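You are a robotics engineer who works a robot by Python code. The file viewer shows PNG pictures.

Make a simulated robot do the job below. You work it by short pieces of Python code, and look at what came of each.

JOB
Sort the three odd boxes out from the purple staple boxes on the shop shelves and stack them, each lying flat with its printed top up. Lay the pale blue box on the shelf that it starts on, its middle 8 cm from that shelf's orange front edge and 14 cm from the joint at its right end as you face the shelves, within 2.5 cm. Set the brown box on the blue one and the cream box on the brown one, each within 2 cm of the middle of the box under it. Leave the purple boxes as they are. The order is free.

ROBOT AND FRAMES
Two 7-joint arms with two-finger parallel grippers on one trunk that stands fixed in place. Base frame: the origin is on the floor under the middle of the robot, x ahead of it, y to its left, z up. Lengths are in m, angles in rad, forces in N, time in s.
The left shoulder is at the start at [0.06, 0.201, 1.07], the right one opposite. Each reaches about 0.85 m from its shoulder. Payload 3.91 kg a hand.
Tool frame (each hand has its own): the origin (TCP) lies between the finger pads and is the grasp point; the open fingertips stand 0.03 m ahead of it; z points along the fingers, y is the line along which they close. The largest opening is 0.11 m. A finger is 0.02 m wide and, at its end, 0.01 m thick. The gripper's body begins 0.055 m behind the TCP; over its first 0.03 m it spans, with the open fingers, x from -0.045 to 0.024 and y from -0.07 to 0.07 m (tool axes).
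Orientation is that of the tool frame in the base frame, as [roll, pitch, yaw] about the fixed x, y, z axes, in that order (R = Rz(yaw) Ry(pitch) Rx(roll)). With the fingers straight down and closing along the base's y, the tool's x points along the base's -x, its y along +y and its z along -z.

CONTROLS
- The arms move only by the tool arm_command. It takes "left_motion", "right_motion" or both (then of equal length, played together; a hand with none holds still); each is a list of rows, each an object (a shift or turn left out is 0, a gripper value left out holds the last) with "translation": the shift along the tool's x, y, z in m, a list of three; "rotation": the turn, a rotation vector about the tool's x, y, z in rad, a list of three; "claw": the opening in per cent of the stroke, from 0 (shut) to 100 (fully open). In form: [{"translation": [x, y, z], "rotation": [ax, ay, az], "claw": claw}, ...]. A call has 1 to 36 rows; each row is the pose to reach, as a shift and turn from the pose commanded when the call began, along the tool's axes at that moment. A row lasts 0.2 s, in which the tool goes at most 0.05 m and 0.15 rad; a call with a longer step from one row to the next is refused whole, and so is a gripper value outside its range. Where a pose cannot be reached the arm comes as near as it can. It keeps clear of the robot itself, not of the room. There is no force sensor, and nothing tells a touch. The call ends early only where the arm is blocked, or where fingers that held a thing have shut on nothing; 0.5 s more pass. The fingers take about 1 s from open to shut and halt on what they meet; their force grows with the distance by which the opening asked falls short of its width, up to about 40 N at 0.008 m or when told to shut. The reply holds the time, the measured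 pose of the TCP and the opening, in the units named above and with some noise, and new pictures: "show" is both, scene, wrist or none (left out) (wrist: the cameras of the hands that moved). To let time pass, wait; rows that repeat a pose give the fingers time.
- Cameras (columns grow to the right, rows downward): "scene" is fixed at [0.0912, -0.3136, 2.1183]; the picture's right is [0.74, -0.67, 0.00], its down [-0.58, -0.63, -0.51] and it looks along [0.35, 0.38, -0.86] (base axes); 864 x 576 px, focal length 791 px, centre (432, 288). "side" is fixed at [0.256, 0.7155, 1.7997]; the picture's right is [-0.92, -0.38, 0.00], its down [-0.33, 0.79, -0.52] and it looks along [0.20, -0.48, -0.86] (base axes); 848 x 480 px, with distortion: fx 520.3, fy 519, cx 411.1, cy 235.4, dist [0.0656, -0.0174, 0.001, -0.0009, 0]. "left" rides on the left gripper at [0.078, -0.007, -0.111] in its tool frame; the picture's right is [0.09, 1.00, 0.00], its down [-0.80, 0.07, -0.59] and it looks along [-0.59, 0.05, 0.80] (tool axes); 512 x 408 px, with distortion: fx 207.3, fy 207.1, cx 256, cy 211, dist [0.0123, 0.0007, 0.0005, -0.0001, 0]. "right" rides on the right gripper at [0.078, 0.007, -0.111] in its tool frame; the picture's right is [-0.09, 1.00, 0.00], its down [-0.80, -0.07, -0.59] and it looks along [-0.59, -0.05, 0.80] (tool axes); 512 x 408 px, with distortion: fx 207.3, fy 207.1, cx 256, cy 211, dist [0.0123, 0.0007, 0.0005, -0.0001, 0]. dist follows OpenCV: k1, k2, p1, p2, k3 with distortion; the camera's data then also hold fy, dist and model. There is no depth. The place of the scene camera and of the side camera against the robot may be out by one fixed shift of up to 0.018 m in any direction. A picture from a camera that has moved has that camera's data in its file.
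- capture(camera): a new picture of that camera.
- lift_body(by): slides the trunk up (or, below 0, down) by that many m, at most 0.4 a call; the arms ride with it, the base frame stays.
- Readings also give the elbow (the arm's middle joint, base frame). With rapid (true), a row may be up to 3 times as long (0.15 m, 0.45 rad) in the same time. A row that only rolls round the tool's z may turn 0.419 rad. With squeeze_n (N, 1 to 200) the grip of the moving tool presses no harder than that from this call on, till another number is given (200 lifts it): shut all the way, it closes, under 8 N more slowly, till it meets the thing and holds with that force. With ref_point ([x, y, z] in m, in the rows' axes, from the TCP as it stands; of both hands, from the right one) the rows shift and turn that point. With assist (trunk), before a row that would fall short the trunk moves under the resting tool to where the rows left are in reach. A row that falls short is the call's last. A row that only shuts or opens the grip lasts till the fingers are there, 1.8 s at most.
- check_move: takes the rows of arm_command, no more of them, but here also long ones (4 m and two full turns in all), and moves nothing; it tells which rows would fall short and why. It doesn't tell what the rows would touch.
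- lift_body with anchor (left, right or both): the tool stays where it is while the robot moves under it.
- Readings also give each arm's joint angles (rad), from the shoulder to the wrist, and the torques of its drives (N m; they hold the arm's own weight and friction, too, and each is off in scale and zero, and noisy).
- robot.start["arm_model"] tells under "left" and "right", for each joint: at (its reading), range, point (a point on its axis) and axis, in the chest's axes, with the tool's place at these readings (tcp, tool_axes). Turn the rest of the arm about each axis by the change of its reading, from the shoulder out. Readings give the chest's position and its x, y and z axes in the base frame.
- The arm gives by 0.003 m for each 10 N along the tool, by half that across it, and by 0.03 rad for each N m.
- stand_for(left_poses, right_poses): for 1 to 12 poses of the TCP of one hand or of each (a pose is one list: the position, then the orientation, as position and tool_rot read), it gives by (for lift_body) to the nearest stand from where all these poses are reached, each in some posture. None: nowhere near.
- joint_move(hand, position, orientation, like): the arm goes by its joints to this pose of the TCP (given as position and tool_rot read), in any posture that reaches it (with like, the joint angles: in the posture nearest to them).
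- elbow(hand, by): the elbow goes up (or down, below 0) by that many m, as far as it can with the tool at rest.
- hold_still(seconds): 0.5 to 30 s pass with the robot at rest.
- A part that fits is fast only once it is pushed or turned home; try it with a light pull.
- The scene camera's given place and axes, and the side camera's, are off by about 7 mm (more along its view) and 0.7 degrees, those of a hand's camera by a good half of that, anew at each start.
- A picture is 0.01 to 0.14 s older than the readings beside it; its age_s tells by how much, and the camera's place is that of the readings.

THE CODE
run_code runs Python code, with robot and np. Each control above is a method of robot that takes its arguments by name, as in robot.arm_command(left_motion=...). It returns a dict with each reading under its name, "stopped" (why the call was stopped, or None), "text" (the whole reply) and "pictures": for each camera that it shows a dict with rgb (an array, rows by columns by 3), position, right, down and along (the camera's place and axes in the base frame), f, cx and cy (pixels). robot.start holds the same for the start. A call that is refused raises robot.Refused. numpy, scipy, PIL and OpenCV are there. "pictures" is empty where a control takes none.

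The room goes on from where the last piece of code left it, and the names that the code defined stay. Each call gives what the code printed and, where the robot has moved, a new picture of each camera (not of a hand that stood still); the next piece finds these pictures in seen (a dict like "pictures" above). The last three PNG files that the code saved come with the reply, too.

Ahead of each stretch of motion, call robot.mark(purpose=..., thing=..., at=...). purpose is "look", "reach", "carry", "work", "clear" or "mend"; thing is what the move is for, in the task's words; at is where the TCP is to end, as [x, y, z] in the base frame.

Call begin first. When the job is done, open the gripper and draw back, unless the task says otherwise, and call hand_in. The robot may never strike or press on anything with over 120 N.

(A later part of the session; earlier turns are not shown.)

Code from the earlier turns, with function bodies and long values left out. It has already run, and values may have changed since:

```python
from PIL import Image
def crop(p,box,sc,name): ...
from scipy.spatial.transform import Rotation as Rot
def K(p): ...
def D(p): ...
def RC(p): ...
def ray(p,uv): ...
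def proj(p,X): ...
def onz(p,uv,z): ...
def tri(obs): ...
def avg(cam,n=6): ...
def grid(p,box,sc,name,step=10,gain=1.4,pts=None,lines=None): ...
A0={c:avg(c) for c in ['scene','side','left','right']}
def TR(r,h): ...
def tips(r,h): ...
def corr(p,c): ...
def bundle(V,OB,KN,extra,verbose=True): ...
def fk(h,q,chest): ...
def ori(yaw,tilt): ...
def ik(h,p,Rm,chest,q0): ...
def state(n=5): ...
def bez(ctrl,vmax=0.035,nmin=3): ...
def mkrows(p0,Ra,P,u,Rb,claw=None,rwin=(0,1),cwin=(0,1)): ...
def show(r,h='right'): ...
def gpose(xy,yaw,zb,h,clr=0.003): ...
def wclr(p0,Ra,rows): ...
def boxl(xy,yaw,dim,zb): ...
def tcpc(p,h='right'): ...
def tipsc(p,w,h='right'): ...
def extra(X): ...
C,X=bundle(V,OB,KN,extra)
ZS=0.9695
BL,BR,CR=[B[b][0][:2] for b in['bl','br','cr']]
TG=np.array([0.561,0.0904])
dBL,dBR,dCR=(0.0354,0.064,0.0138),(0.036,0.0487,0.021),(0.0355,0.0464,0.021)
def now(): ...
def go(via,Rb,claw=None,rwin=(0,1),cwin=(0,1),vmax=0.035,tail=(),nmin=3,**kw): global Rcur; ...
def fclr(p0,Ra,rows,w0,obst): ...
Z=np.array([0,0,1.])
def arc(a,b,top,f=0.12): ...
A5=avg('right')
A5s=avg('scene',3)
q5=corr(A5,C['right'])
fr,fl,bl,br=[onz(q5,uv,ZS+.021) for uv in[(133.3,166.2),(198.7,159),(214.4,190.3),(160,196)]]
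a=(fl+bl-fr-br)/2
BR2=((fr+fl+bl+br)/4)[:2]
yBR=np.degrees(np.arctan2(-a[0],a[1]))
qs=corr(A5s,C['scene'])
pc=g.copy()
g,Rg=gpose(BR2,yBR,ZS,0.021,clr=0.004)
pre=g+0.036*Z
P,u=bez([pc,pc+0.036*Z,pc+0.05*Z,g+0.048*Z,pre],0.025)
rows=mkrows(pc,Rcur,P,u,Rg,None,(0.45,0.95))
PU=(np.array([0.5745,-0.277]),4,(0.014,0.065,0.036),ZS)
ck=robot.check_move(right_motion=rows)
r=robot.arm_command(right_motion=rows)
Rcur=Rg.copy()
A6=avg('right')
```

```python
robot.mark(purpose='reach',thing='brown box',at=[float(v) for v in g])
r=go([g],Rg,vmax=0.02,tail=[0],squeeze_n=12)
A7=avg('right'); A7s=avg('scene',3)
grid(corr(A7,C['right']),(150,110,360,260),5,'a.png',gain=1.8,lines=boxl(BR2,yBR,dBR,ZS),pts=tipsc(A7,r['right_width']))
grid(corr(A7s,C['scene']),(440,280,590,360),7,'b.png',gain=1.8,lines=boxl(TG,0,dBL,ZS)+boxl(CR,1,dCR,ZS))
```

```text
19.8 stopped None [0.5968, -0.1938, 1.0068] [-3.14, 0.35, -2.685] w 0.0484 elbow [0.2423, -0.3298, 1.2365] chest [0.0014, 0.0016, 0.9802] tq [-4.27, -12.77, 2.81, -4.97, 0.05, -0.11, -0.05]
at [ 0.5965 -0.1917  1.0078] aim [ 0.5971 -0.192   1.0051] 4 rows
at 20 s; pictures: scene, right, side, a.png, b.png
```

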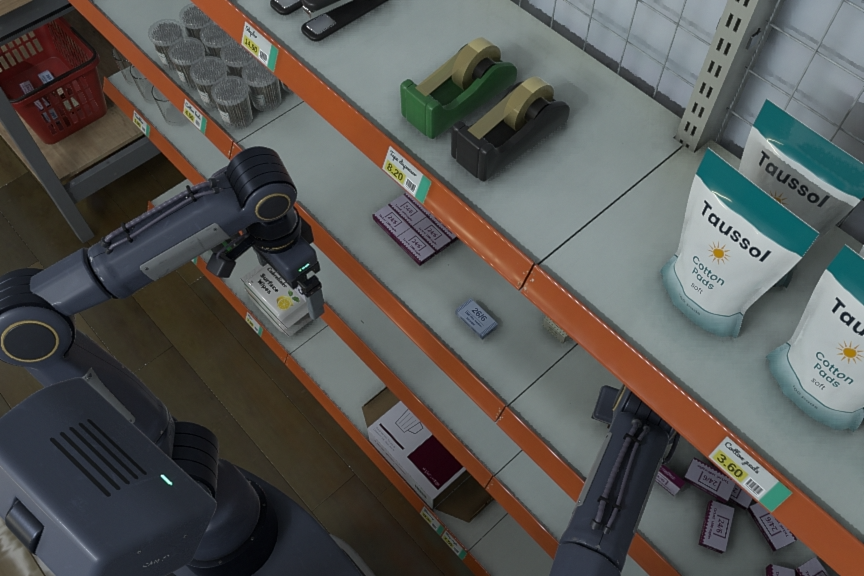

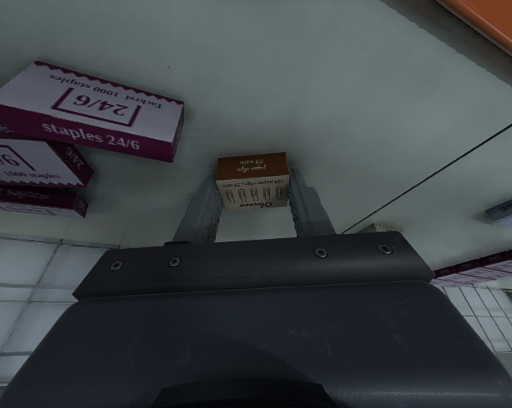

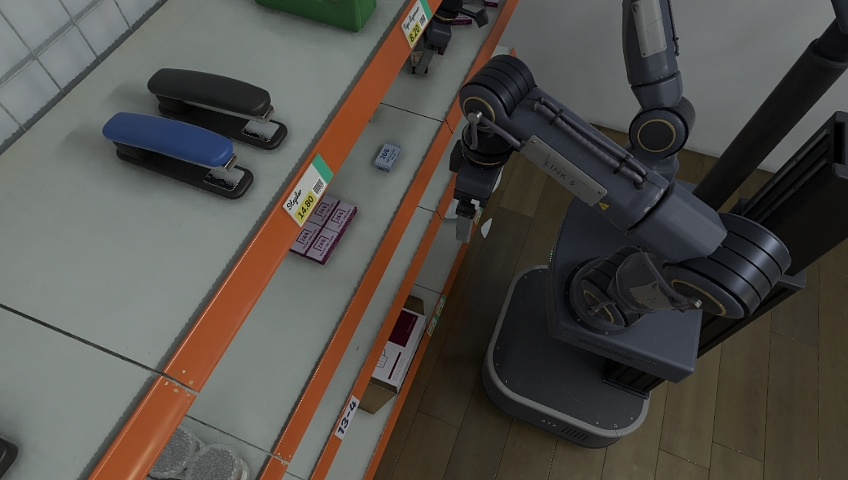

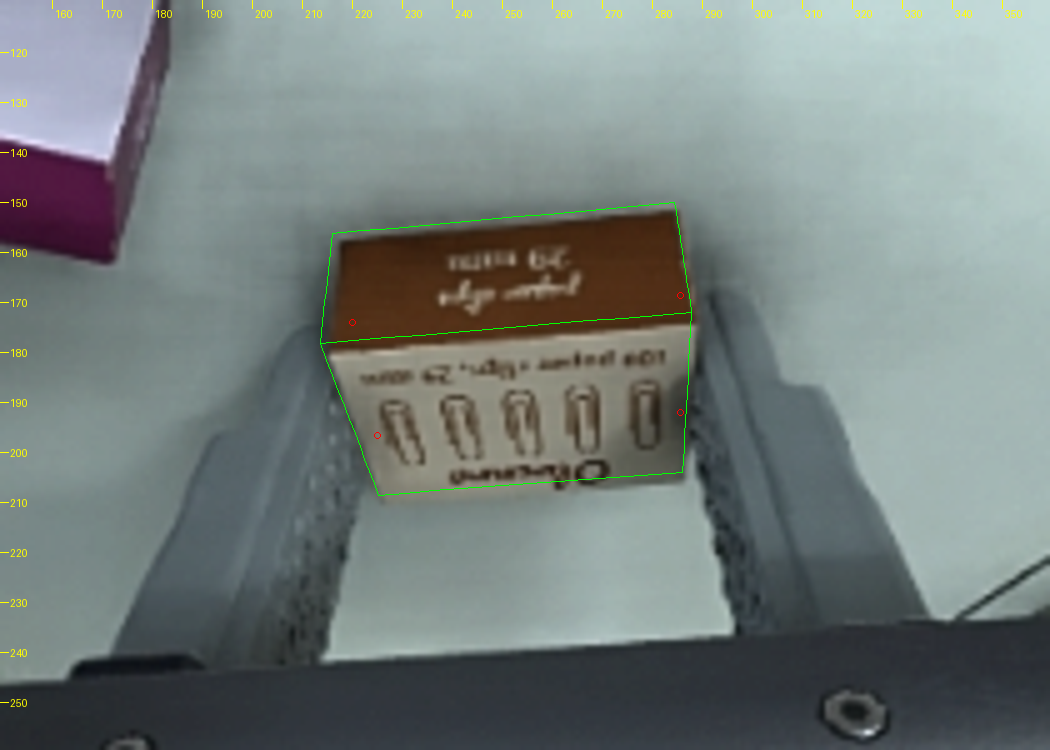

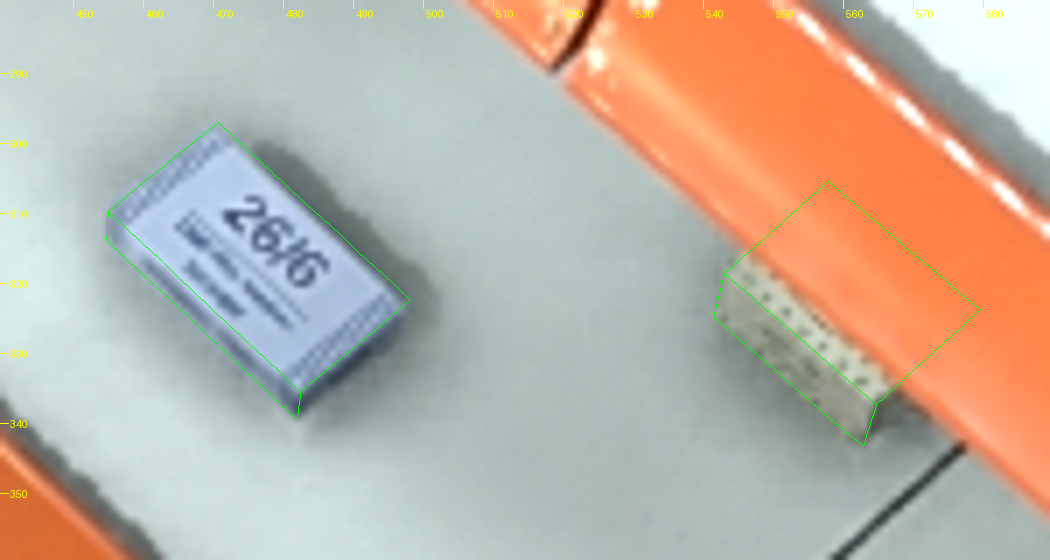

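```python
pc=g+np.array([-0.0003,0,0.0007])
def go(via,Rb,claw=None,rwin=(0,1),cwin=(0,1),vmax=0.035,tail=(),nmin=3,**kw):
    global Rcur,pc
    P,u=bez([pc]+list(via),vmax,nmin)
    rows=mkrows(pc,Rcur,P,u,Rb,claw,rwin,cwin)
    for c in tail: rows.append(dict(rows[-1],claw=c))
    ck=robot.check_move(right_motion=rows)
    assert 'every row' in ck['text'],ck['text']
    assert wclr(pc,Rcur,rows).min()>0.07,wclr(pc,Rcur,rows)
    r=robot.arm_command(right_motion=rows,**kw); Rcur=Rb.copy(); pc=np.array(via[-1]).copy(); show(r); print('at',now(),'aim',via[-1],len(rows),'rows'); return r
t,Rt=gpose(TG+[-0.0008,0],0,ZS,0.021,clr=0.004); t[2]=pc[2]+0.0138
pre=t+0.02*Z
robot.mark(purpose='carry',thing='brown box',at=[float(v) for v in t])
r=go([pc+0.03*Z,np.r_[(pc*0.85+t*0.15)[:2],1.058],np.r_[(pc*0.05+t*0.95)[:2],1.058],pre+0.008*Z,pre],Rt,rwin=(0.15,0.85),vmax=0.038)
A8=avg('right'); A8d=avg('side',3)
grid(corr(A8,C['right']),(150,100,360,250),5,'a.png',gain=1.8,lines=boxl(TG,0,dBL,ZS)+boxl(TG,0,dBR,ZS+0.0338))
grid(corr(A8d,C['side']),(350,110,430,190),10,'b.png',gain=1.8,lines=boxl(TG,0,dBL,ZS))
```

```text
22.8 stopped None [0.5546, 0.0879, 1.0398] [-3.138, 0.357, -3.139] w 0.0484 elbow [0.2783, -0.1509, 1.2316] chest [0.001, 0.0008, 0.9808] tq [-4.38, -15.94, 2.01, -5.85, -0.26, -0.25, -0.05]
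at [0.5555 0.0899 1.04  ] aim [0.5533 0.0904 1.0396] 13 rows
at 23 s; pictures: scene, right, side, a.png, b.png
```

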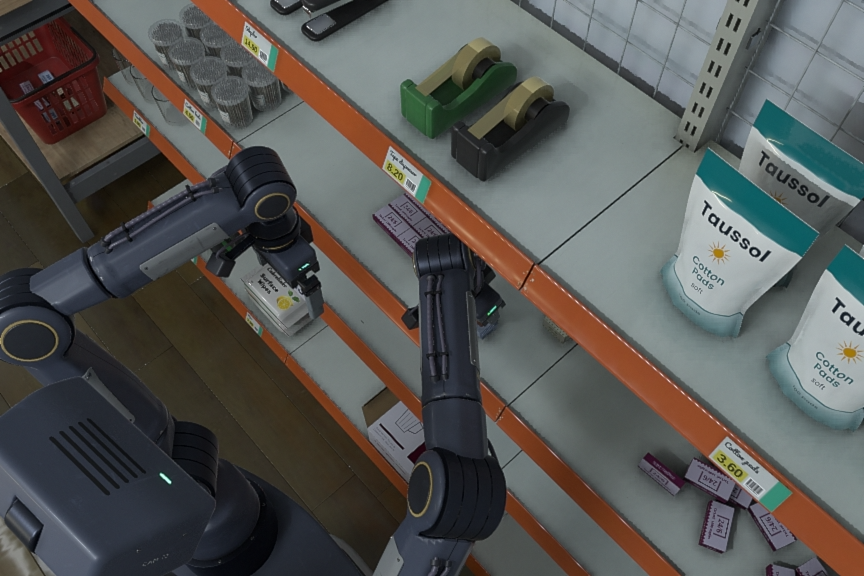

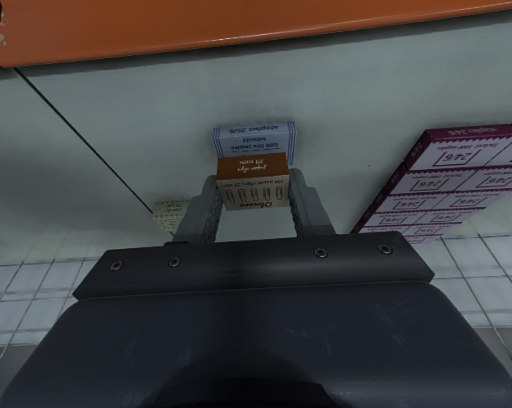

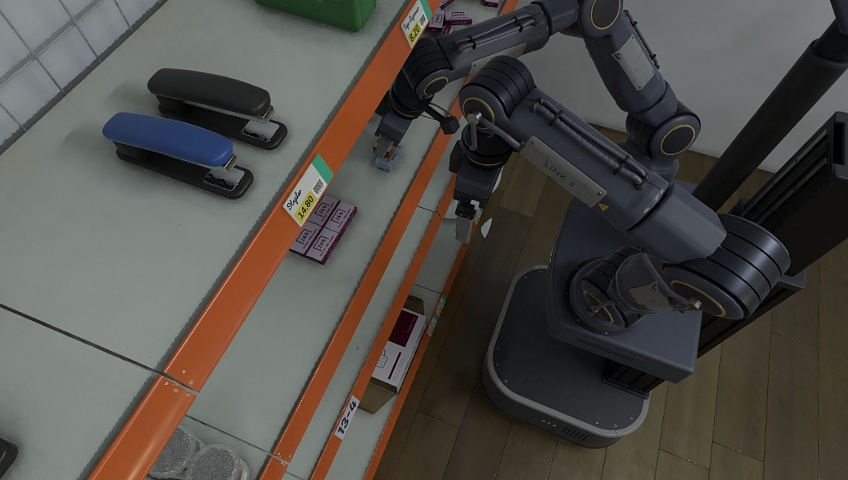

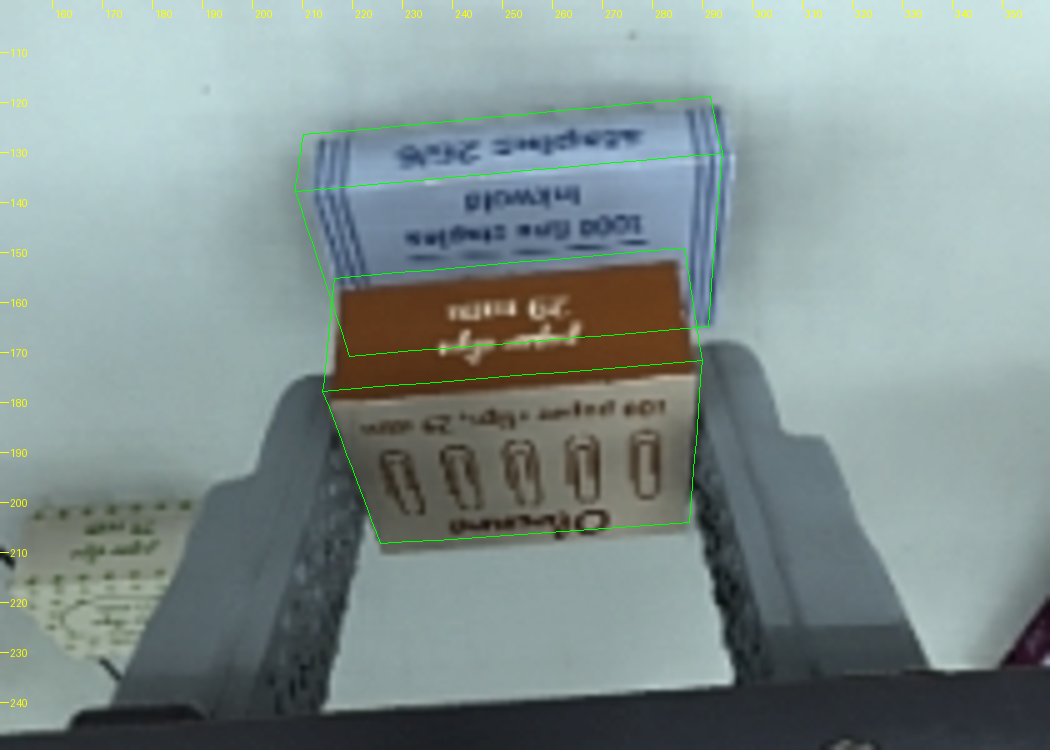

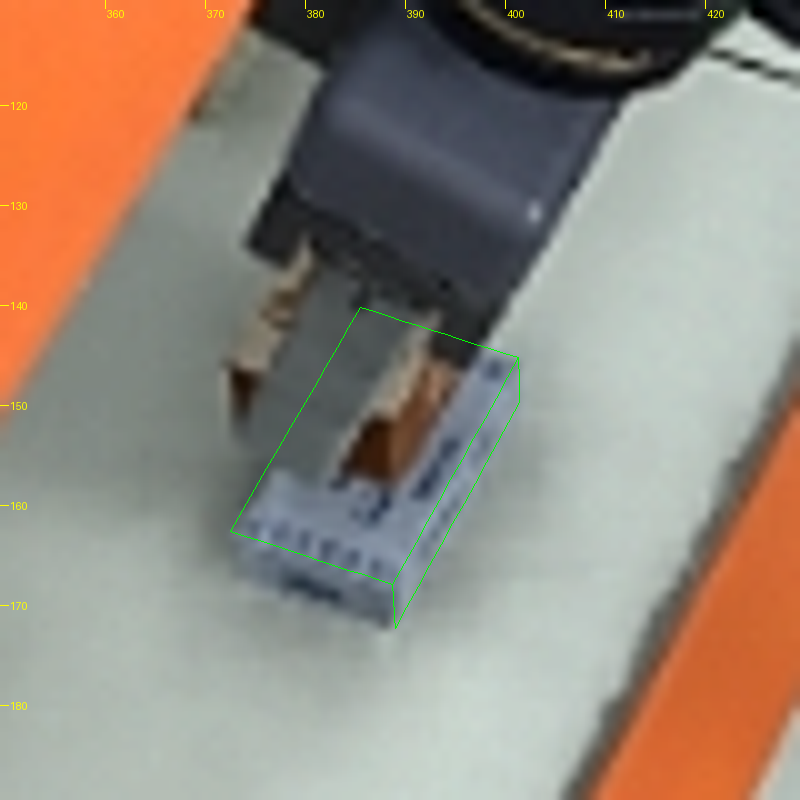

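```python
t=t+np.array([-0.001,0.002,0]); TG2=TG+[0,0.0015]
robot.mark(purpose='carry',thing='brown box',at=[float(v) for v in t])
r=go([t],Rt,vmax=0.015)
A9=avg('right',2)
robot.mark(purpose='clear',thing='brown box',at=[float(v) for v in t])
r=robot.arm_command(right_motion=[{'claw':66}]); show(r)
g,Rg=gpose(CR,0.9,ZS,0.021,clr=0.004); pre=g+0.038*Z
via=[pc+0.03*Z,np.r_[(pc*0.92+g*0.08)[:2],1.063],np.r_[(pc*0.15+g*0.85)[:2],1.058],pre]
P,u=bez([pc]+via,0.03); rows=mkrows(pc,Rcur,P,u,Rg)
cl=fclr(pc,Rcur,rows,0.0726,[(TG2,0,dBR,ZS+0.0138),(CR,1,dCR,ZS)]); print(P,cl); assert cl.min()>0.008
robot.mark(purpose='reach',thing='cream box',at=[float(v) for v in g])
r=go(via,Rg,vmax=0.03)
A10=avg('right'); A10d=avg('side',3)
grid(corr(A10,C['right']),(150,100,360,250),5,'a.png',gain=1.8,lines=boxl(CR,0.9,dCR,ZS))
grid(corr(A10d,C['side']),(350,110,430,190),10,'b.png',gain=1.8,lines=boxl(TG2,0,dBL,ZS)+boxl(TG2,0,dBR,ZS+0.0138))
```

```text
23.7 stopped None [0.5521, 0.0923, 1.0202] [-3.138, 0.357, -3.139] w 0.0484 elbow [0.2808, -0.1484, 1.2309] chest [0.0008, 0.0009, 0.9808] tq [-3.74, -14.69, 1.7, -5.16, -0.19, -0.09, -0.04]
at [0.5521 0.0939 1.0204] aim [0.5523 0.0924 1.0196] 3 rows
24.5 stopped None [0.5529, 0.0907, 1.0187] [-3.138, 0.355, -3.139] w 0.0725 elbow [0.2801, -0.1497, 1.2319] chest [0.001, 0.0009, 0.9807] tq [-5.24, -15.18, 2.03, -6.21, -0.29, -0.09, 0.06]
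[[ 0.5523  0.0923  1.0254]
 [ 0.5536  0.091   1.0406]
 [ 0.5636  0.0798  1.0556]
 [ 0.5812  0.0603  1.0588]
 [ 0.5998  0.0396  1.0586]
 [ 0.6174  0.02    1.0562]
 [ 0.6321  0.0037  1.0516]
 [ 0.6417 -0.007   1.0461]
 [ 0.6449 -0.0106  1.0431]] [0.0114 0.0114 0.0117 0.0197 0.0231 0.0311 0.0296 0.0258 0.0247]
26.7 stopped None [0.6431, -0.0111, 1.0434] [-3.138, 0.352, -3.128] w 0.0725 elbow [0.3143, -0.184, 1.2018] chest [0.0027, 0.0018, 0.9794] tq [-5.64, -16.93, 1.69, -5.48, -0.18, -0.33, 0.0]
at [ 0.6433 -0.01    1.0438] aim [ 0.6449 -0.0106  1.0431] 9 rows
at 27 s; pictures: scene, right, side, a.png, b.png
```

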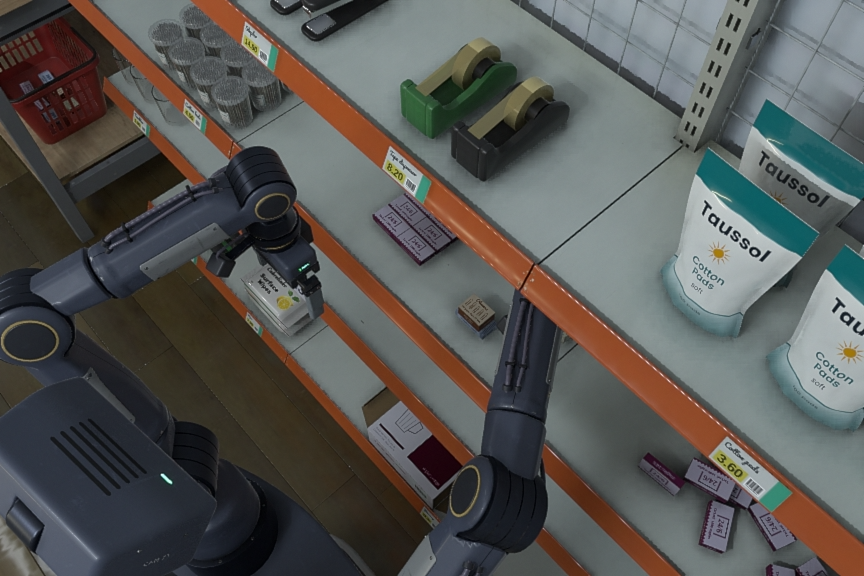

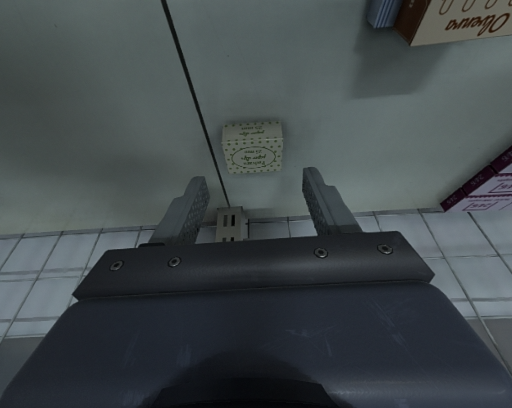

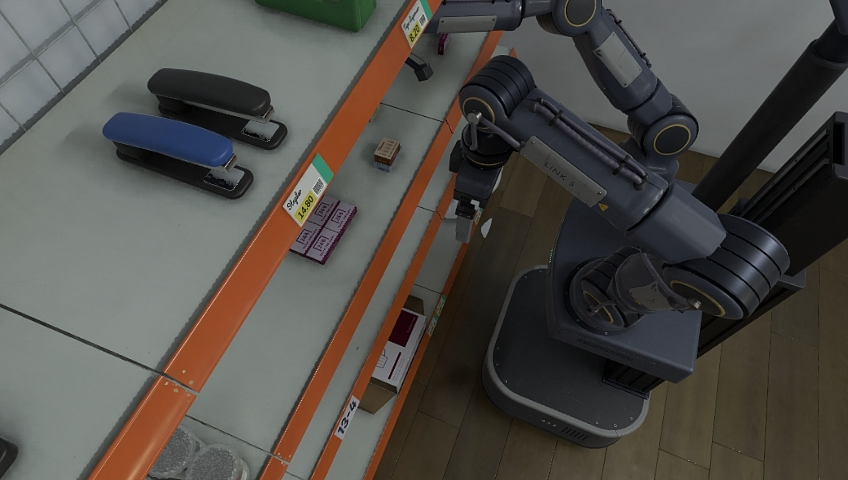

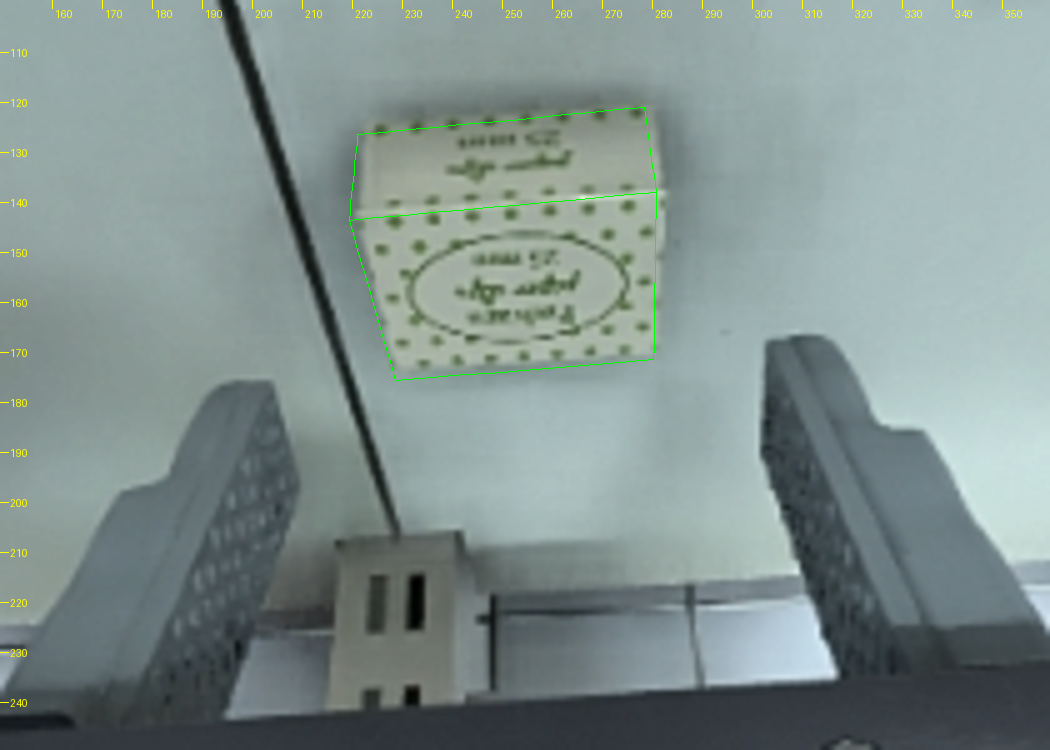

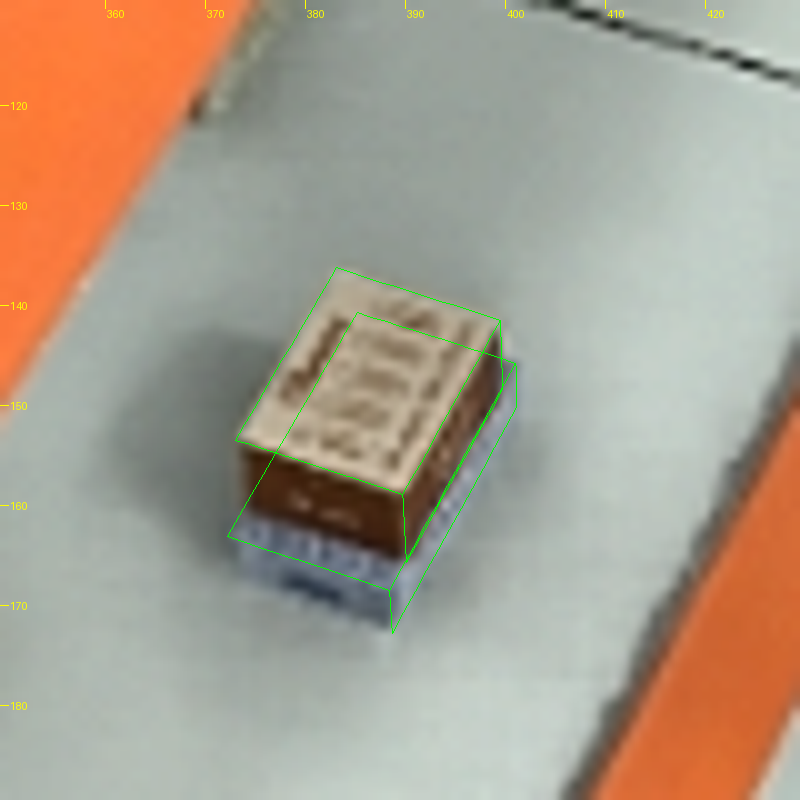

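```python
g=g+np.array([-0.0005,0.001,0])
robot.mark(purpose='reach',thing='cream box',at=[float(v) for v in g])
r=go([g],Rg,vmax=0.02,tail=[0],squeeze_n=12)
A11=avg('right'); A11d=avg('side',3)
grid(corr(A11,C['right']),(150,110,360,260),5,'a.png',gain=1.8,lines=boxl(CR,0.9,dCR,ZS))
grid(corr(A11d,C['side']),(350,110,430,190),8,'b.png',gain=1.8,lines=boxl(TG2,0,dBR,ZS+0.0138))
```

```text
30.0 stopped None [0.6453, -0.0115, 1.0041] [-3.138, 0.348, -3.13] w 0.0467 elbow [0.314, -0.1898, 1.2001] chest [0.0027, 0.0018, 0.9794] tq [-5.95, -16.95, 2.14, -5.92, -0.19, -0.27, 0.03]
at [ 0.6436 -0.0091  1.0052] aim [ 0.6444 -0.0096  1.0051] 4 rows
at 30 s; pictures: scene, right, side, a.png, b.png
```

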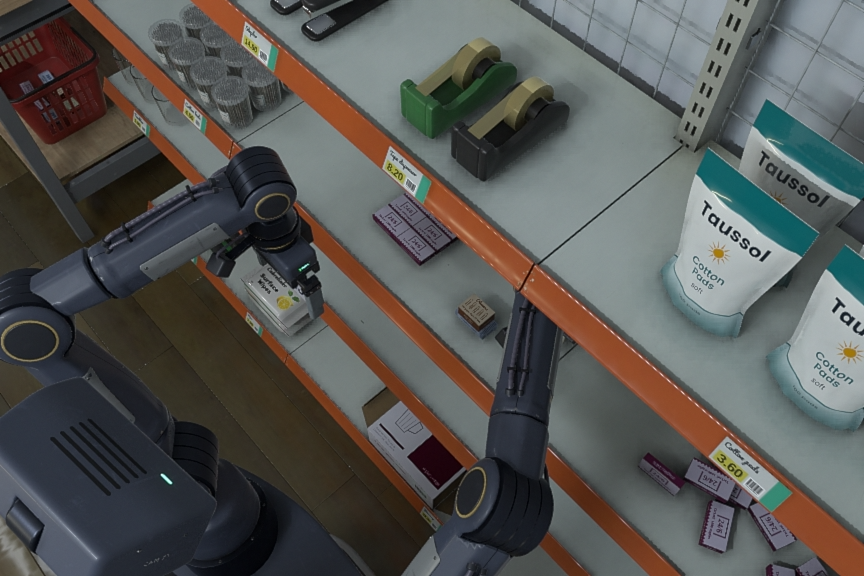

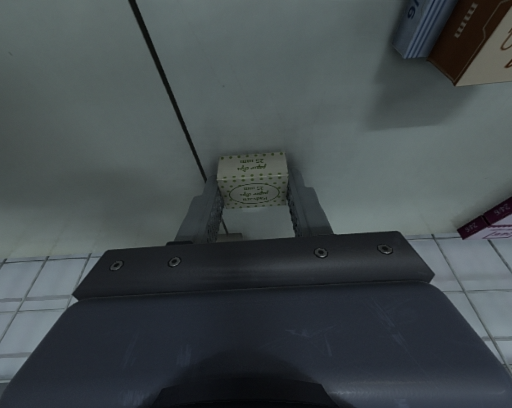

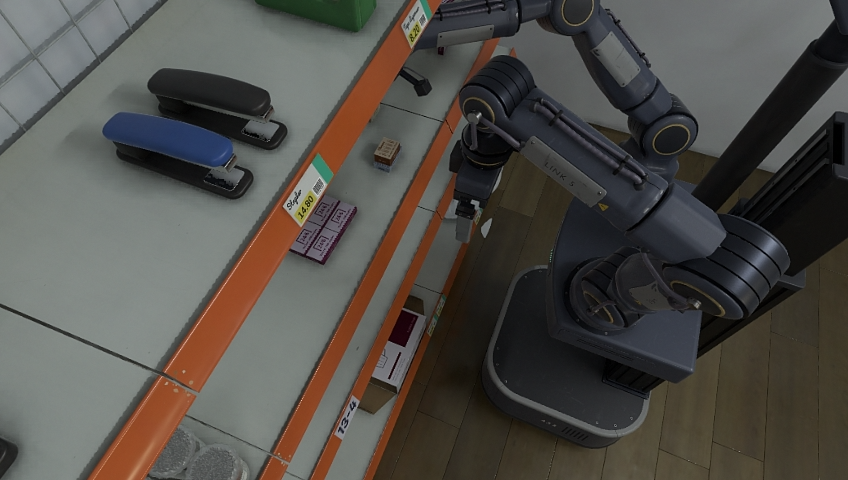

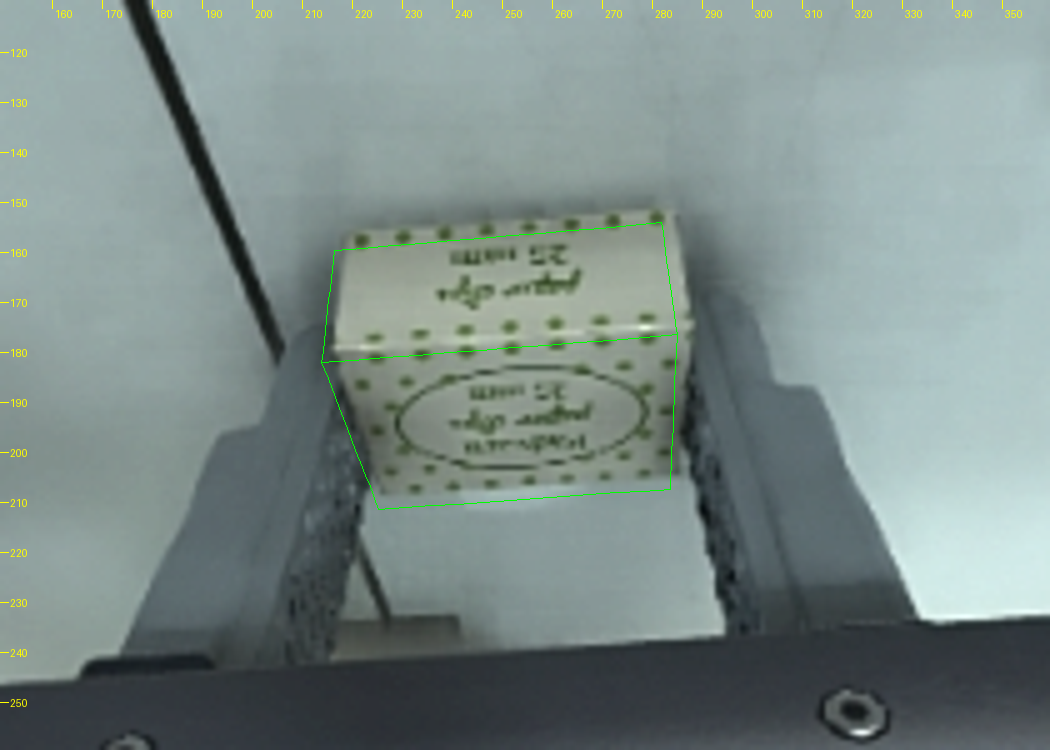

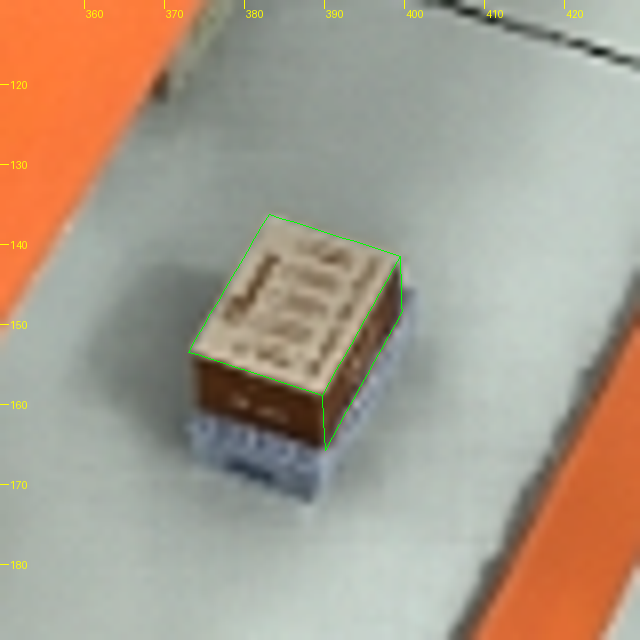

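```python
t=np.array([0.5527,0.0922,pc[2]+0.0348]); pre=t+0.016*Z
via=[pc+0.035*Z,np.r_[(pc*0.88+t*0.12)[:2],1.062],np.r_[(pc*0.12+t*0.88)[:2],1.064],pre]
P,u=bez([pc]+via,0.03); print(P)
robot.mark(purpose='carry',thing='cream box',at=[float(v) for v in t])
r=go(via,Rt,vmax=0.03)
A12=avg('right'); A12d=avg('side',3)
grid(corr(A12,C['right']),(150,90,360,240),5,'a.png',gain=1.8,lines=boxl(TG2,0,dBR,ZS+0.0138)+boxl(TG2,0,dCR,ZS+0.0508))
grid(corr(A12d,C['side']),(350,110,430,190),8,'b.png',gain=1.8,lines=boxl(TG2,0,dBR,ZS+0.0138))
```

```text
[[ 0.6444 -0.0096  1.011 ]
 [ 0.6433 -0.0084  1.0268]
 [ 0.6362 -0.0005  1.0467]
 [ 0.6195  0.0181  1.0568]
 [ 0.6005  0.0392  1.0606]
 [ 0.5822  0.0594  1.0617]
 [ 0.5669  0.0765  1.0607]
 [ 0.5564  0.0881  1.058 ]
 [ 0.5527  0.0922  1.0559]]
32.3 stopped None [0.5525, 0.0911, 1.0543] [-3.138, 0.35, -3.138] w 0.0467 elbow [0.2766, -0.1449, 1.2336] chest [0.0025, 0.0021, 0.9794] tq [-4.72, -15.97, 2.14, -6.1, -0.24, -0.22, -0.05]
at [0.5529 0.0927 1.0548] aim [0.5527 0.0922 1.0559] 9 rows
at 32 s; pictures: scene, right, side, a.png, b.png
```

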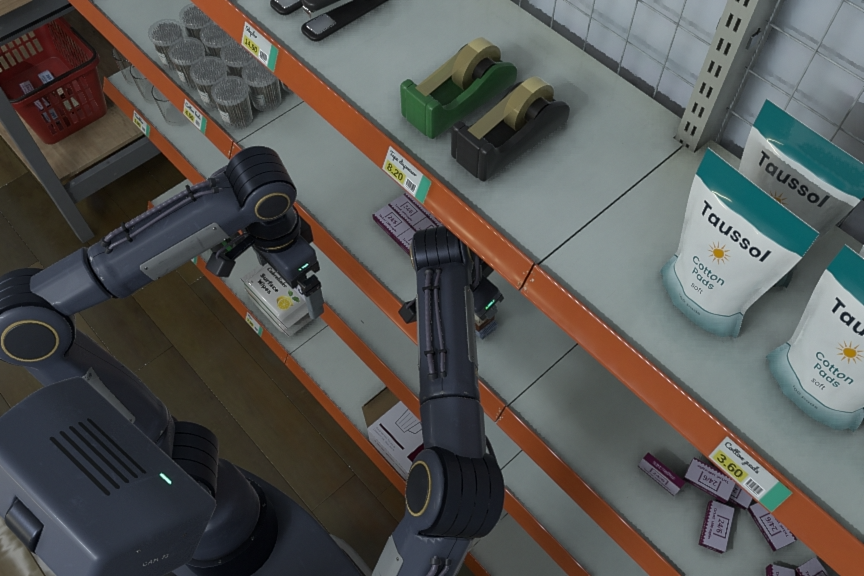

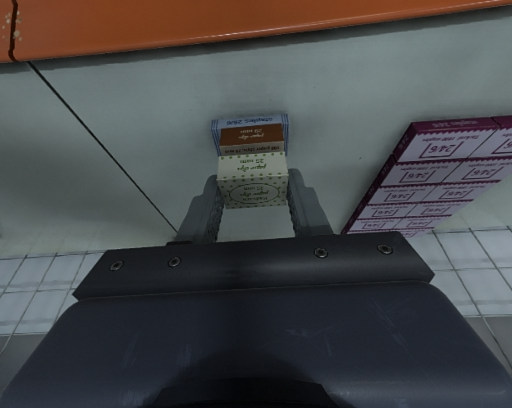

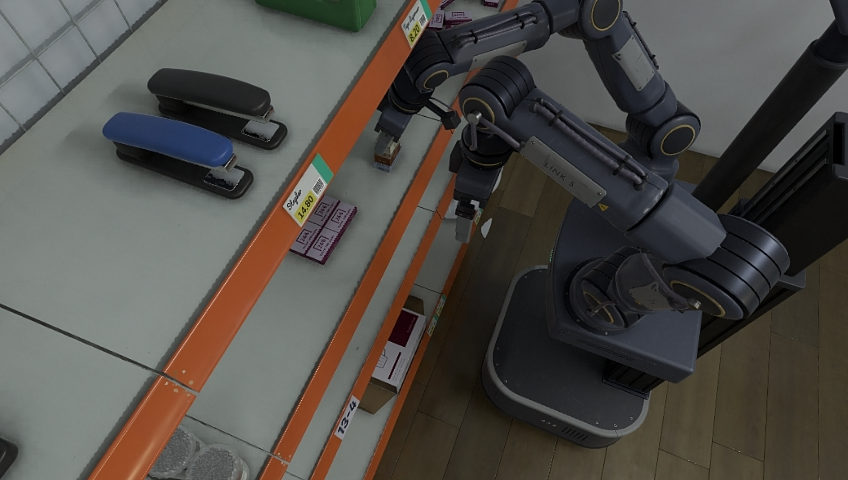

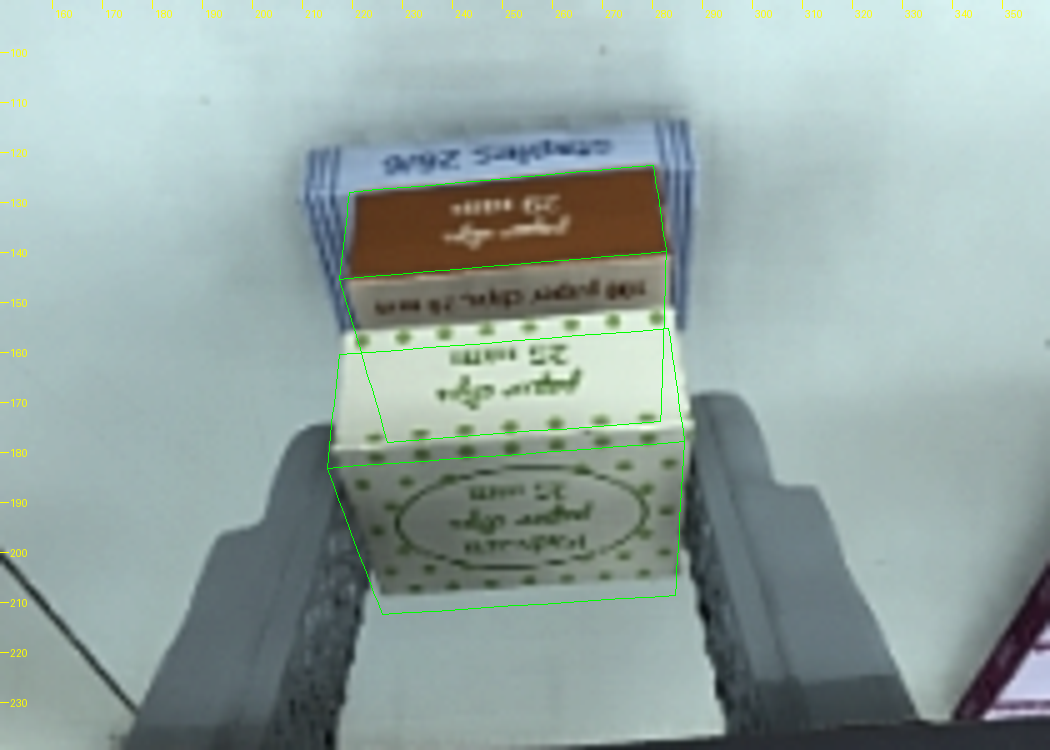

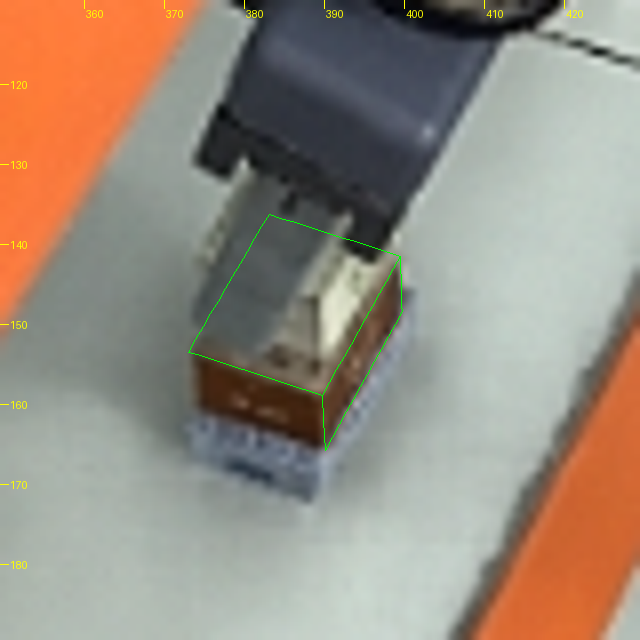

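```python
t=t+np.array([0.001,-0.0005,0.0002])
r=go([t],Rt,vmax=0.015)
end=np.array([0.39,-0.04,1.075])
via=[pc+[-0.035,0,0.018],pc+[-0.09,-0.005,0.024],end]
P,u=bez([pc]+via,0.038); rows=mkrows(pc,Rcur,P,u,Rt,(75,100),cwin=(0,0.6))
cl=fclr(pc,Rcur,rows,0.0825,[(TG2,0,dCR,ZS+0.0348),(TG2,0,dBR,ZS+0.0138)]); print(cl); assert cl.min()>0.012
robot.mark(purpose='clear',thing='cream box',at=[float(v) for v in end])
r=robot.arm_command(right_motion=[{'claw':75}]); show(r)
r=go(via,Rt,(75,100),cwin=(0,0.6),vmax=0.038)
F={c:avg(c,4) for c in ['scene','side','right','left']}
ln=boxl(TG2,0,dBL,ZS)+boxl(TG2,0,dBR,ZS+0.0138)+boxl(TG2,0,dCR,ZS+0.0348)
grid(corr(F['side'],C['side']),(350,105,470,190),8,'a.png',gain=1.6,lines=ln)
grid(corr(F['scene'],C['scene']),(430,270,530,355),9,'b.png',gain=1.6,lines=ln)
a=np.hstack([A0['scene']['rgb'][430:576,620:864],F['scene']['rgb'][430:576,620:864]]); b=np.hstack([A0['side']['rgb'][150:296,200:444],F['side']['rgb'][150:296,200:444]])
Image.fromarray(np.clip(np.vstack([a,b])*1.5,0,255).astype(np.uint8)).resize((1464,876),Image.BICUBIC).save('c.png')
```

```text
33.2 stopped None [0.554, 0.0921, 1.0407] [-3.138, 0.351, -3.137] w 0.0467 elbow [0.2816, -0.1478, 1.2303] chest [0.0013, 0.0014, 0.9806] tq [-2.77, -12.27, 0.91, -4.52, -0.24, -0.21, -0.04]
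at [0.5538 0.0931 1.0419] aim [0.5537 0.0917 1.0401] 3 rows
[0.0172 0.0185 0.0177 0.028  0.0547 0.0817 0.104  0.1226 0.1371]
34.2 stopped None [0.555, 0.0905, 1.038] [-3.138, 0.349, -3.136] w 0.0823 elbow [0.2816, -0.1478, 1.2303] chest [0.0018, 0.0015, 0.9804] tq [-4.8, -15.77, 2.03, -5.94, -0.26, -0.16, -0.02]
36.4 stopped None [0.3887, -0.0415, 1.0724] [-3.137, 0.352, 3.14] w 0.1094 elbow [0.1242, -0.287, 1.3] chest [0.0012, 0.001, 0.9804] tq [-2.7, -6.17, 1.6, -6.65, -0.31, -0.09, 0.05]
at [ 0.3911 -0.0403  1.0738] aim [ 0.39  -0.04   1.075] 9 rows
at 36 s; pictures: scene, right, side, a.png, b.png, c.png
```

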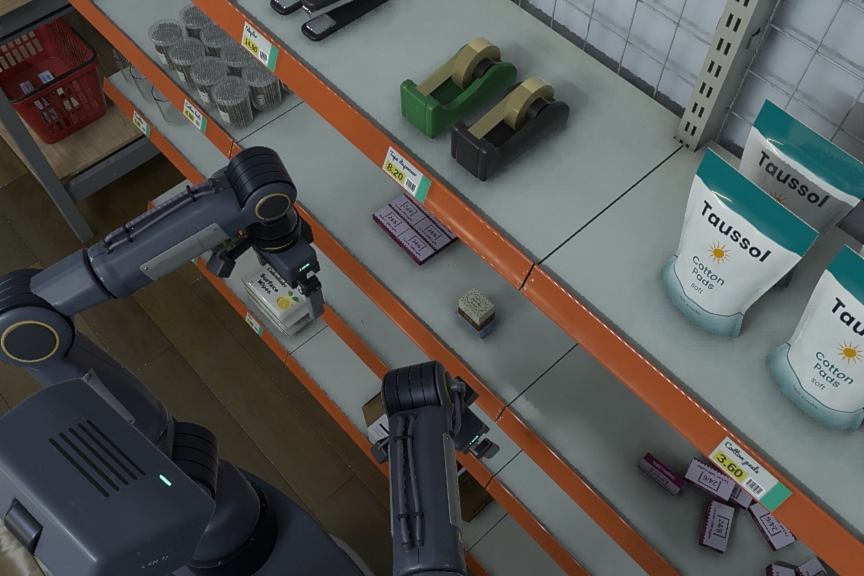

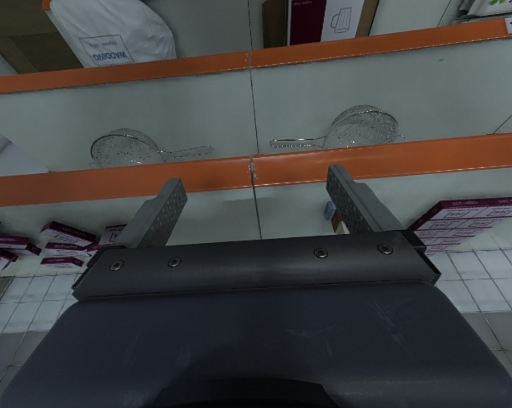

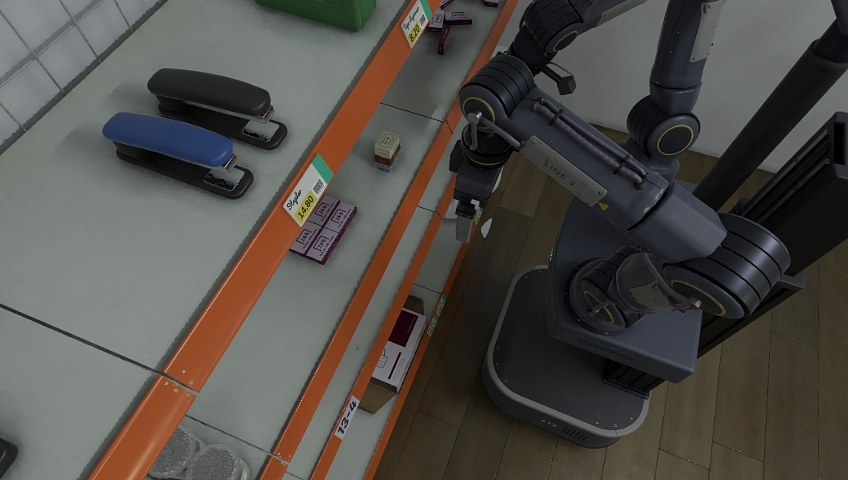

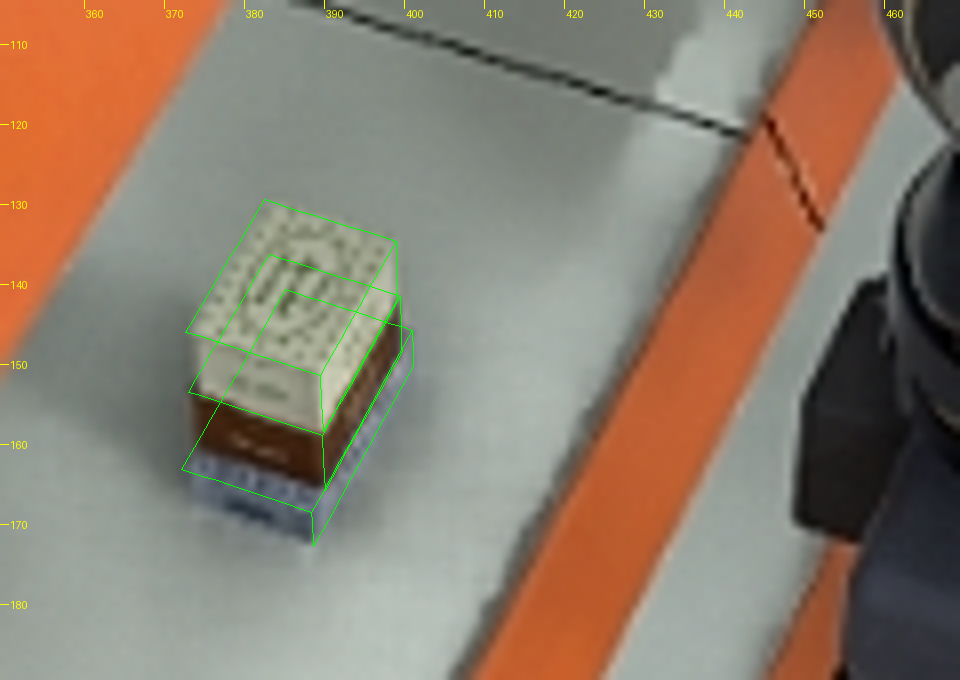

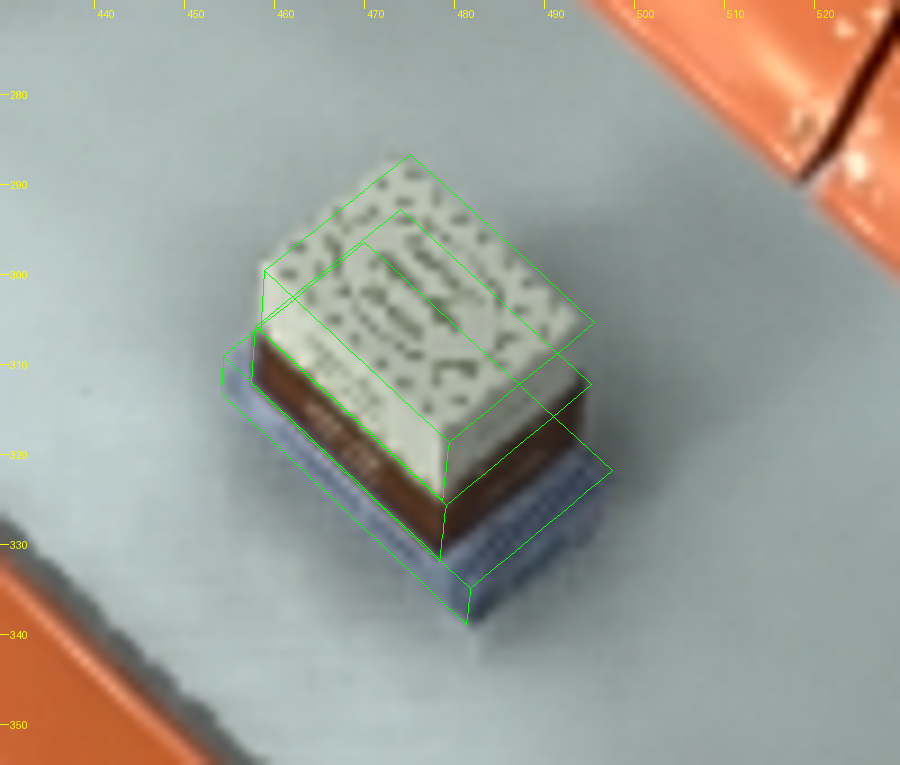

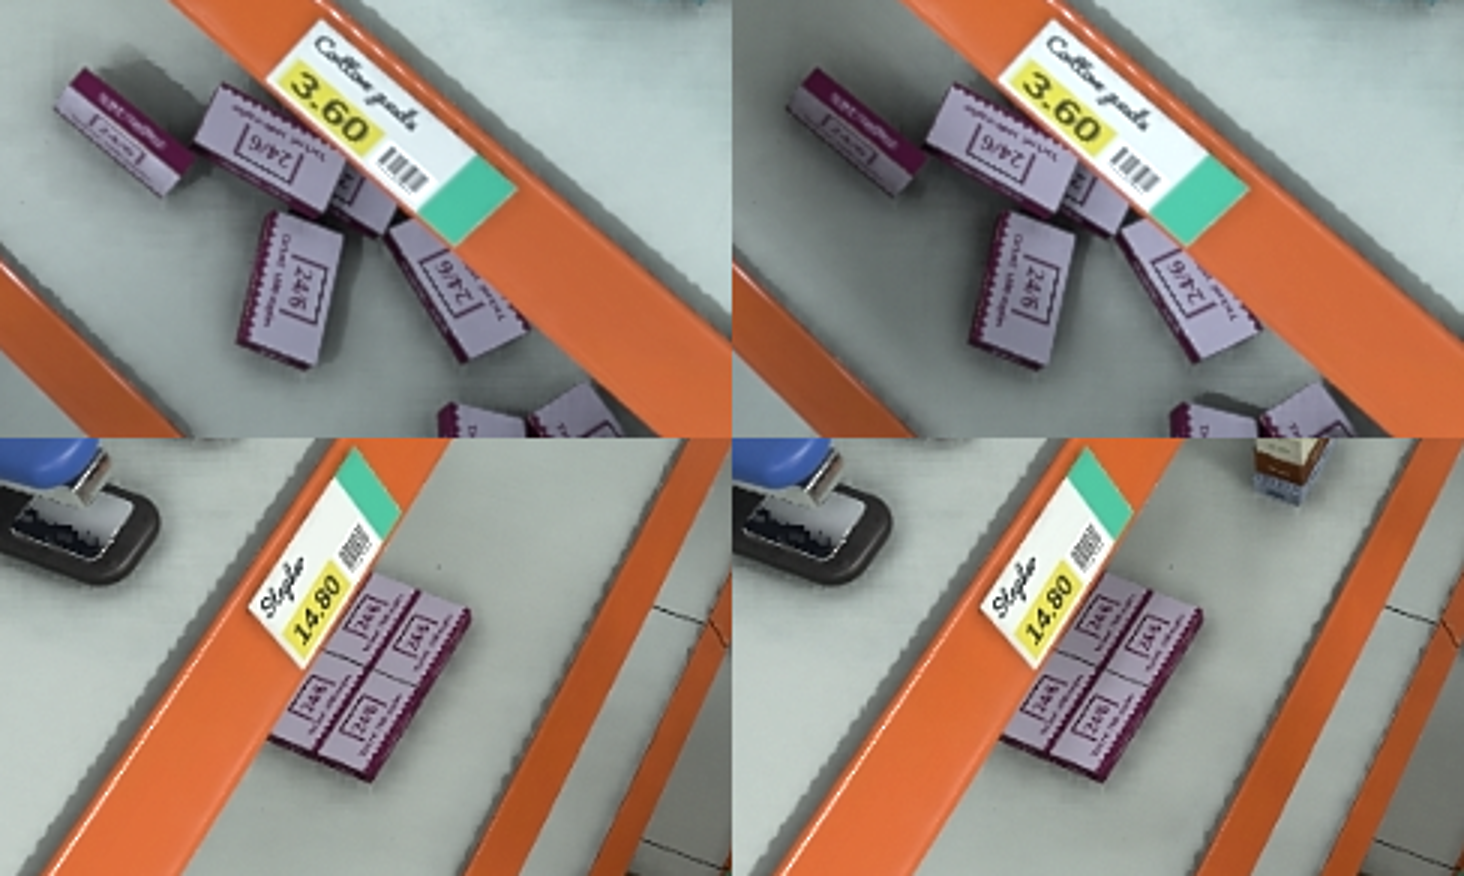

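Request:
hand_in()

```text
Handed in.
```

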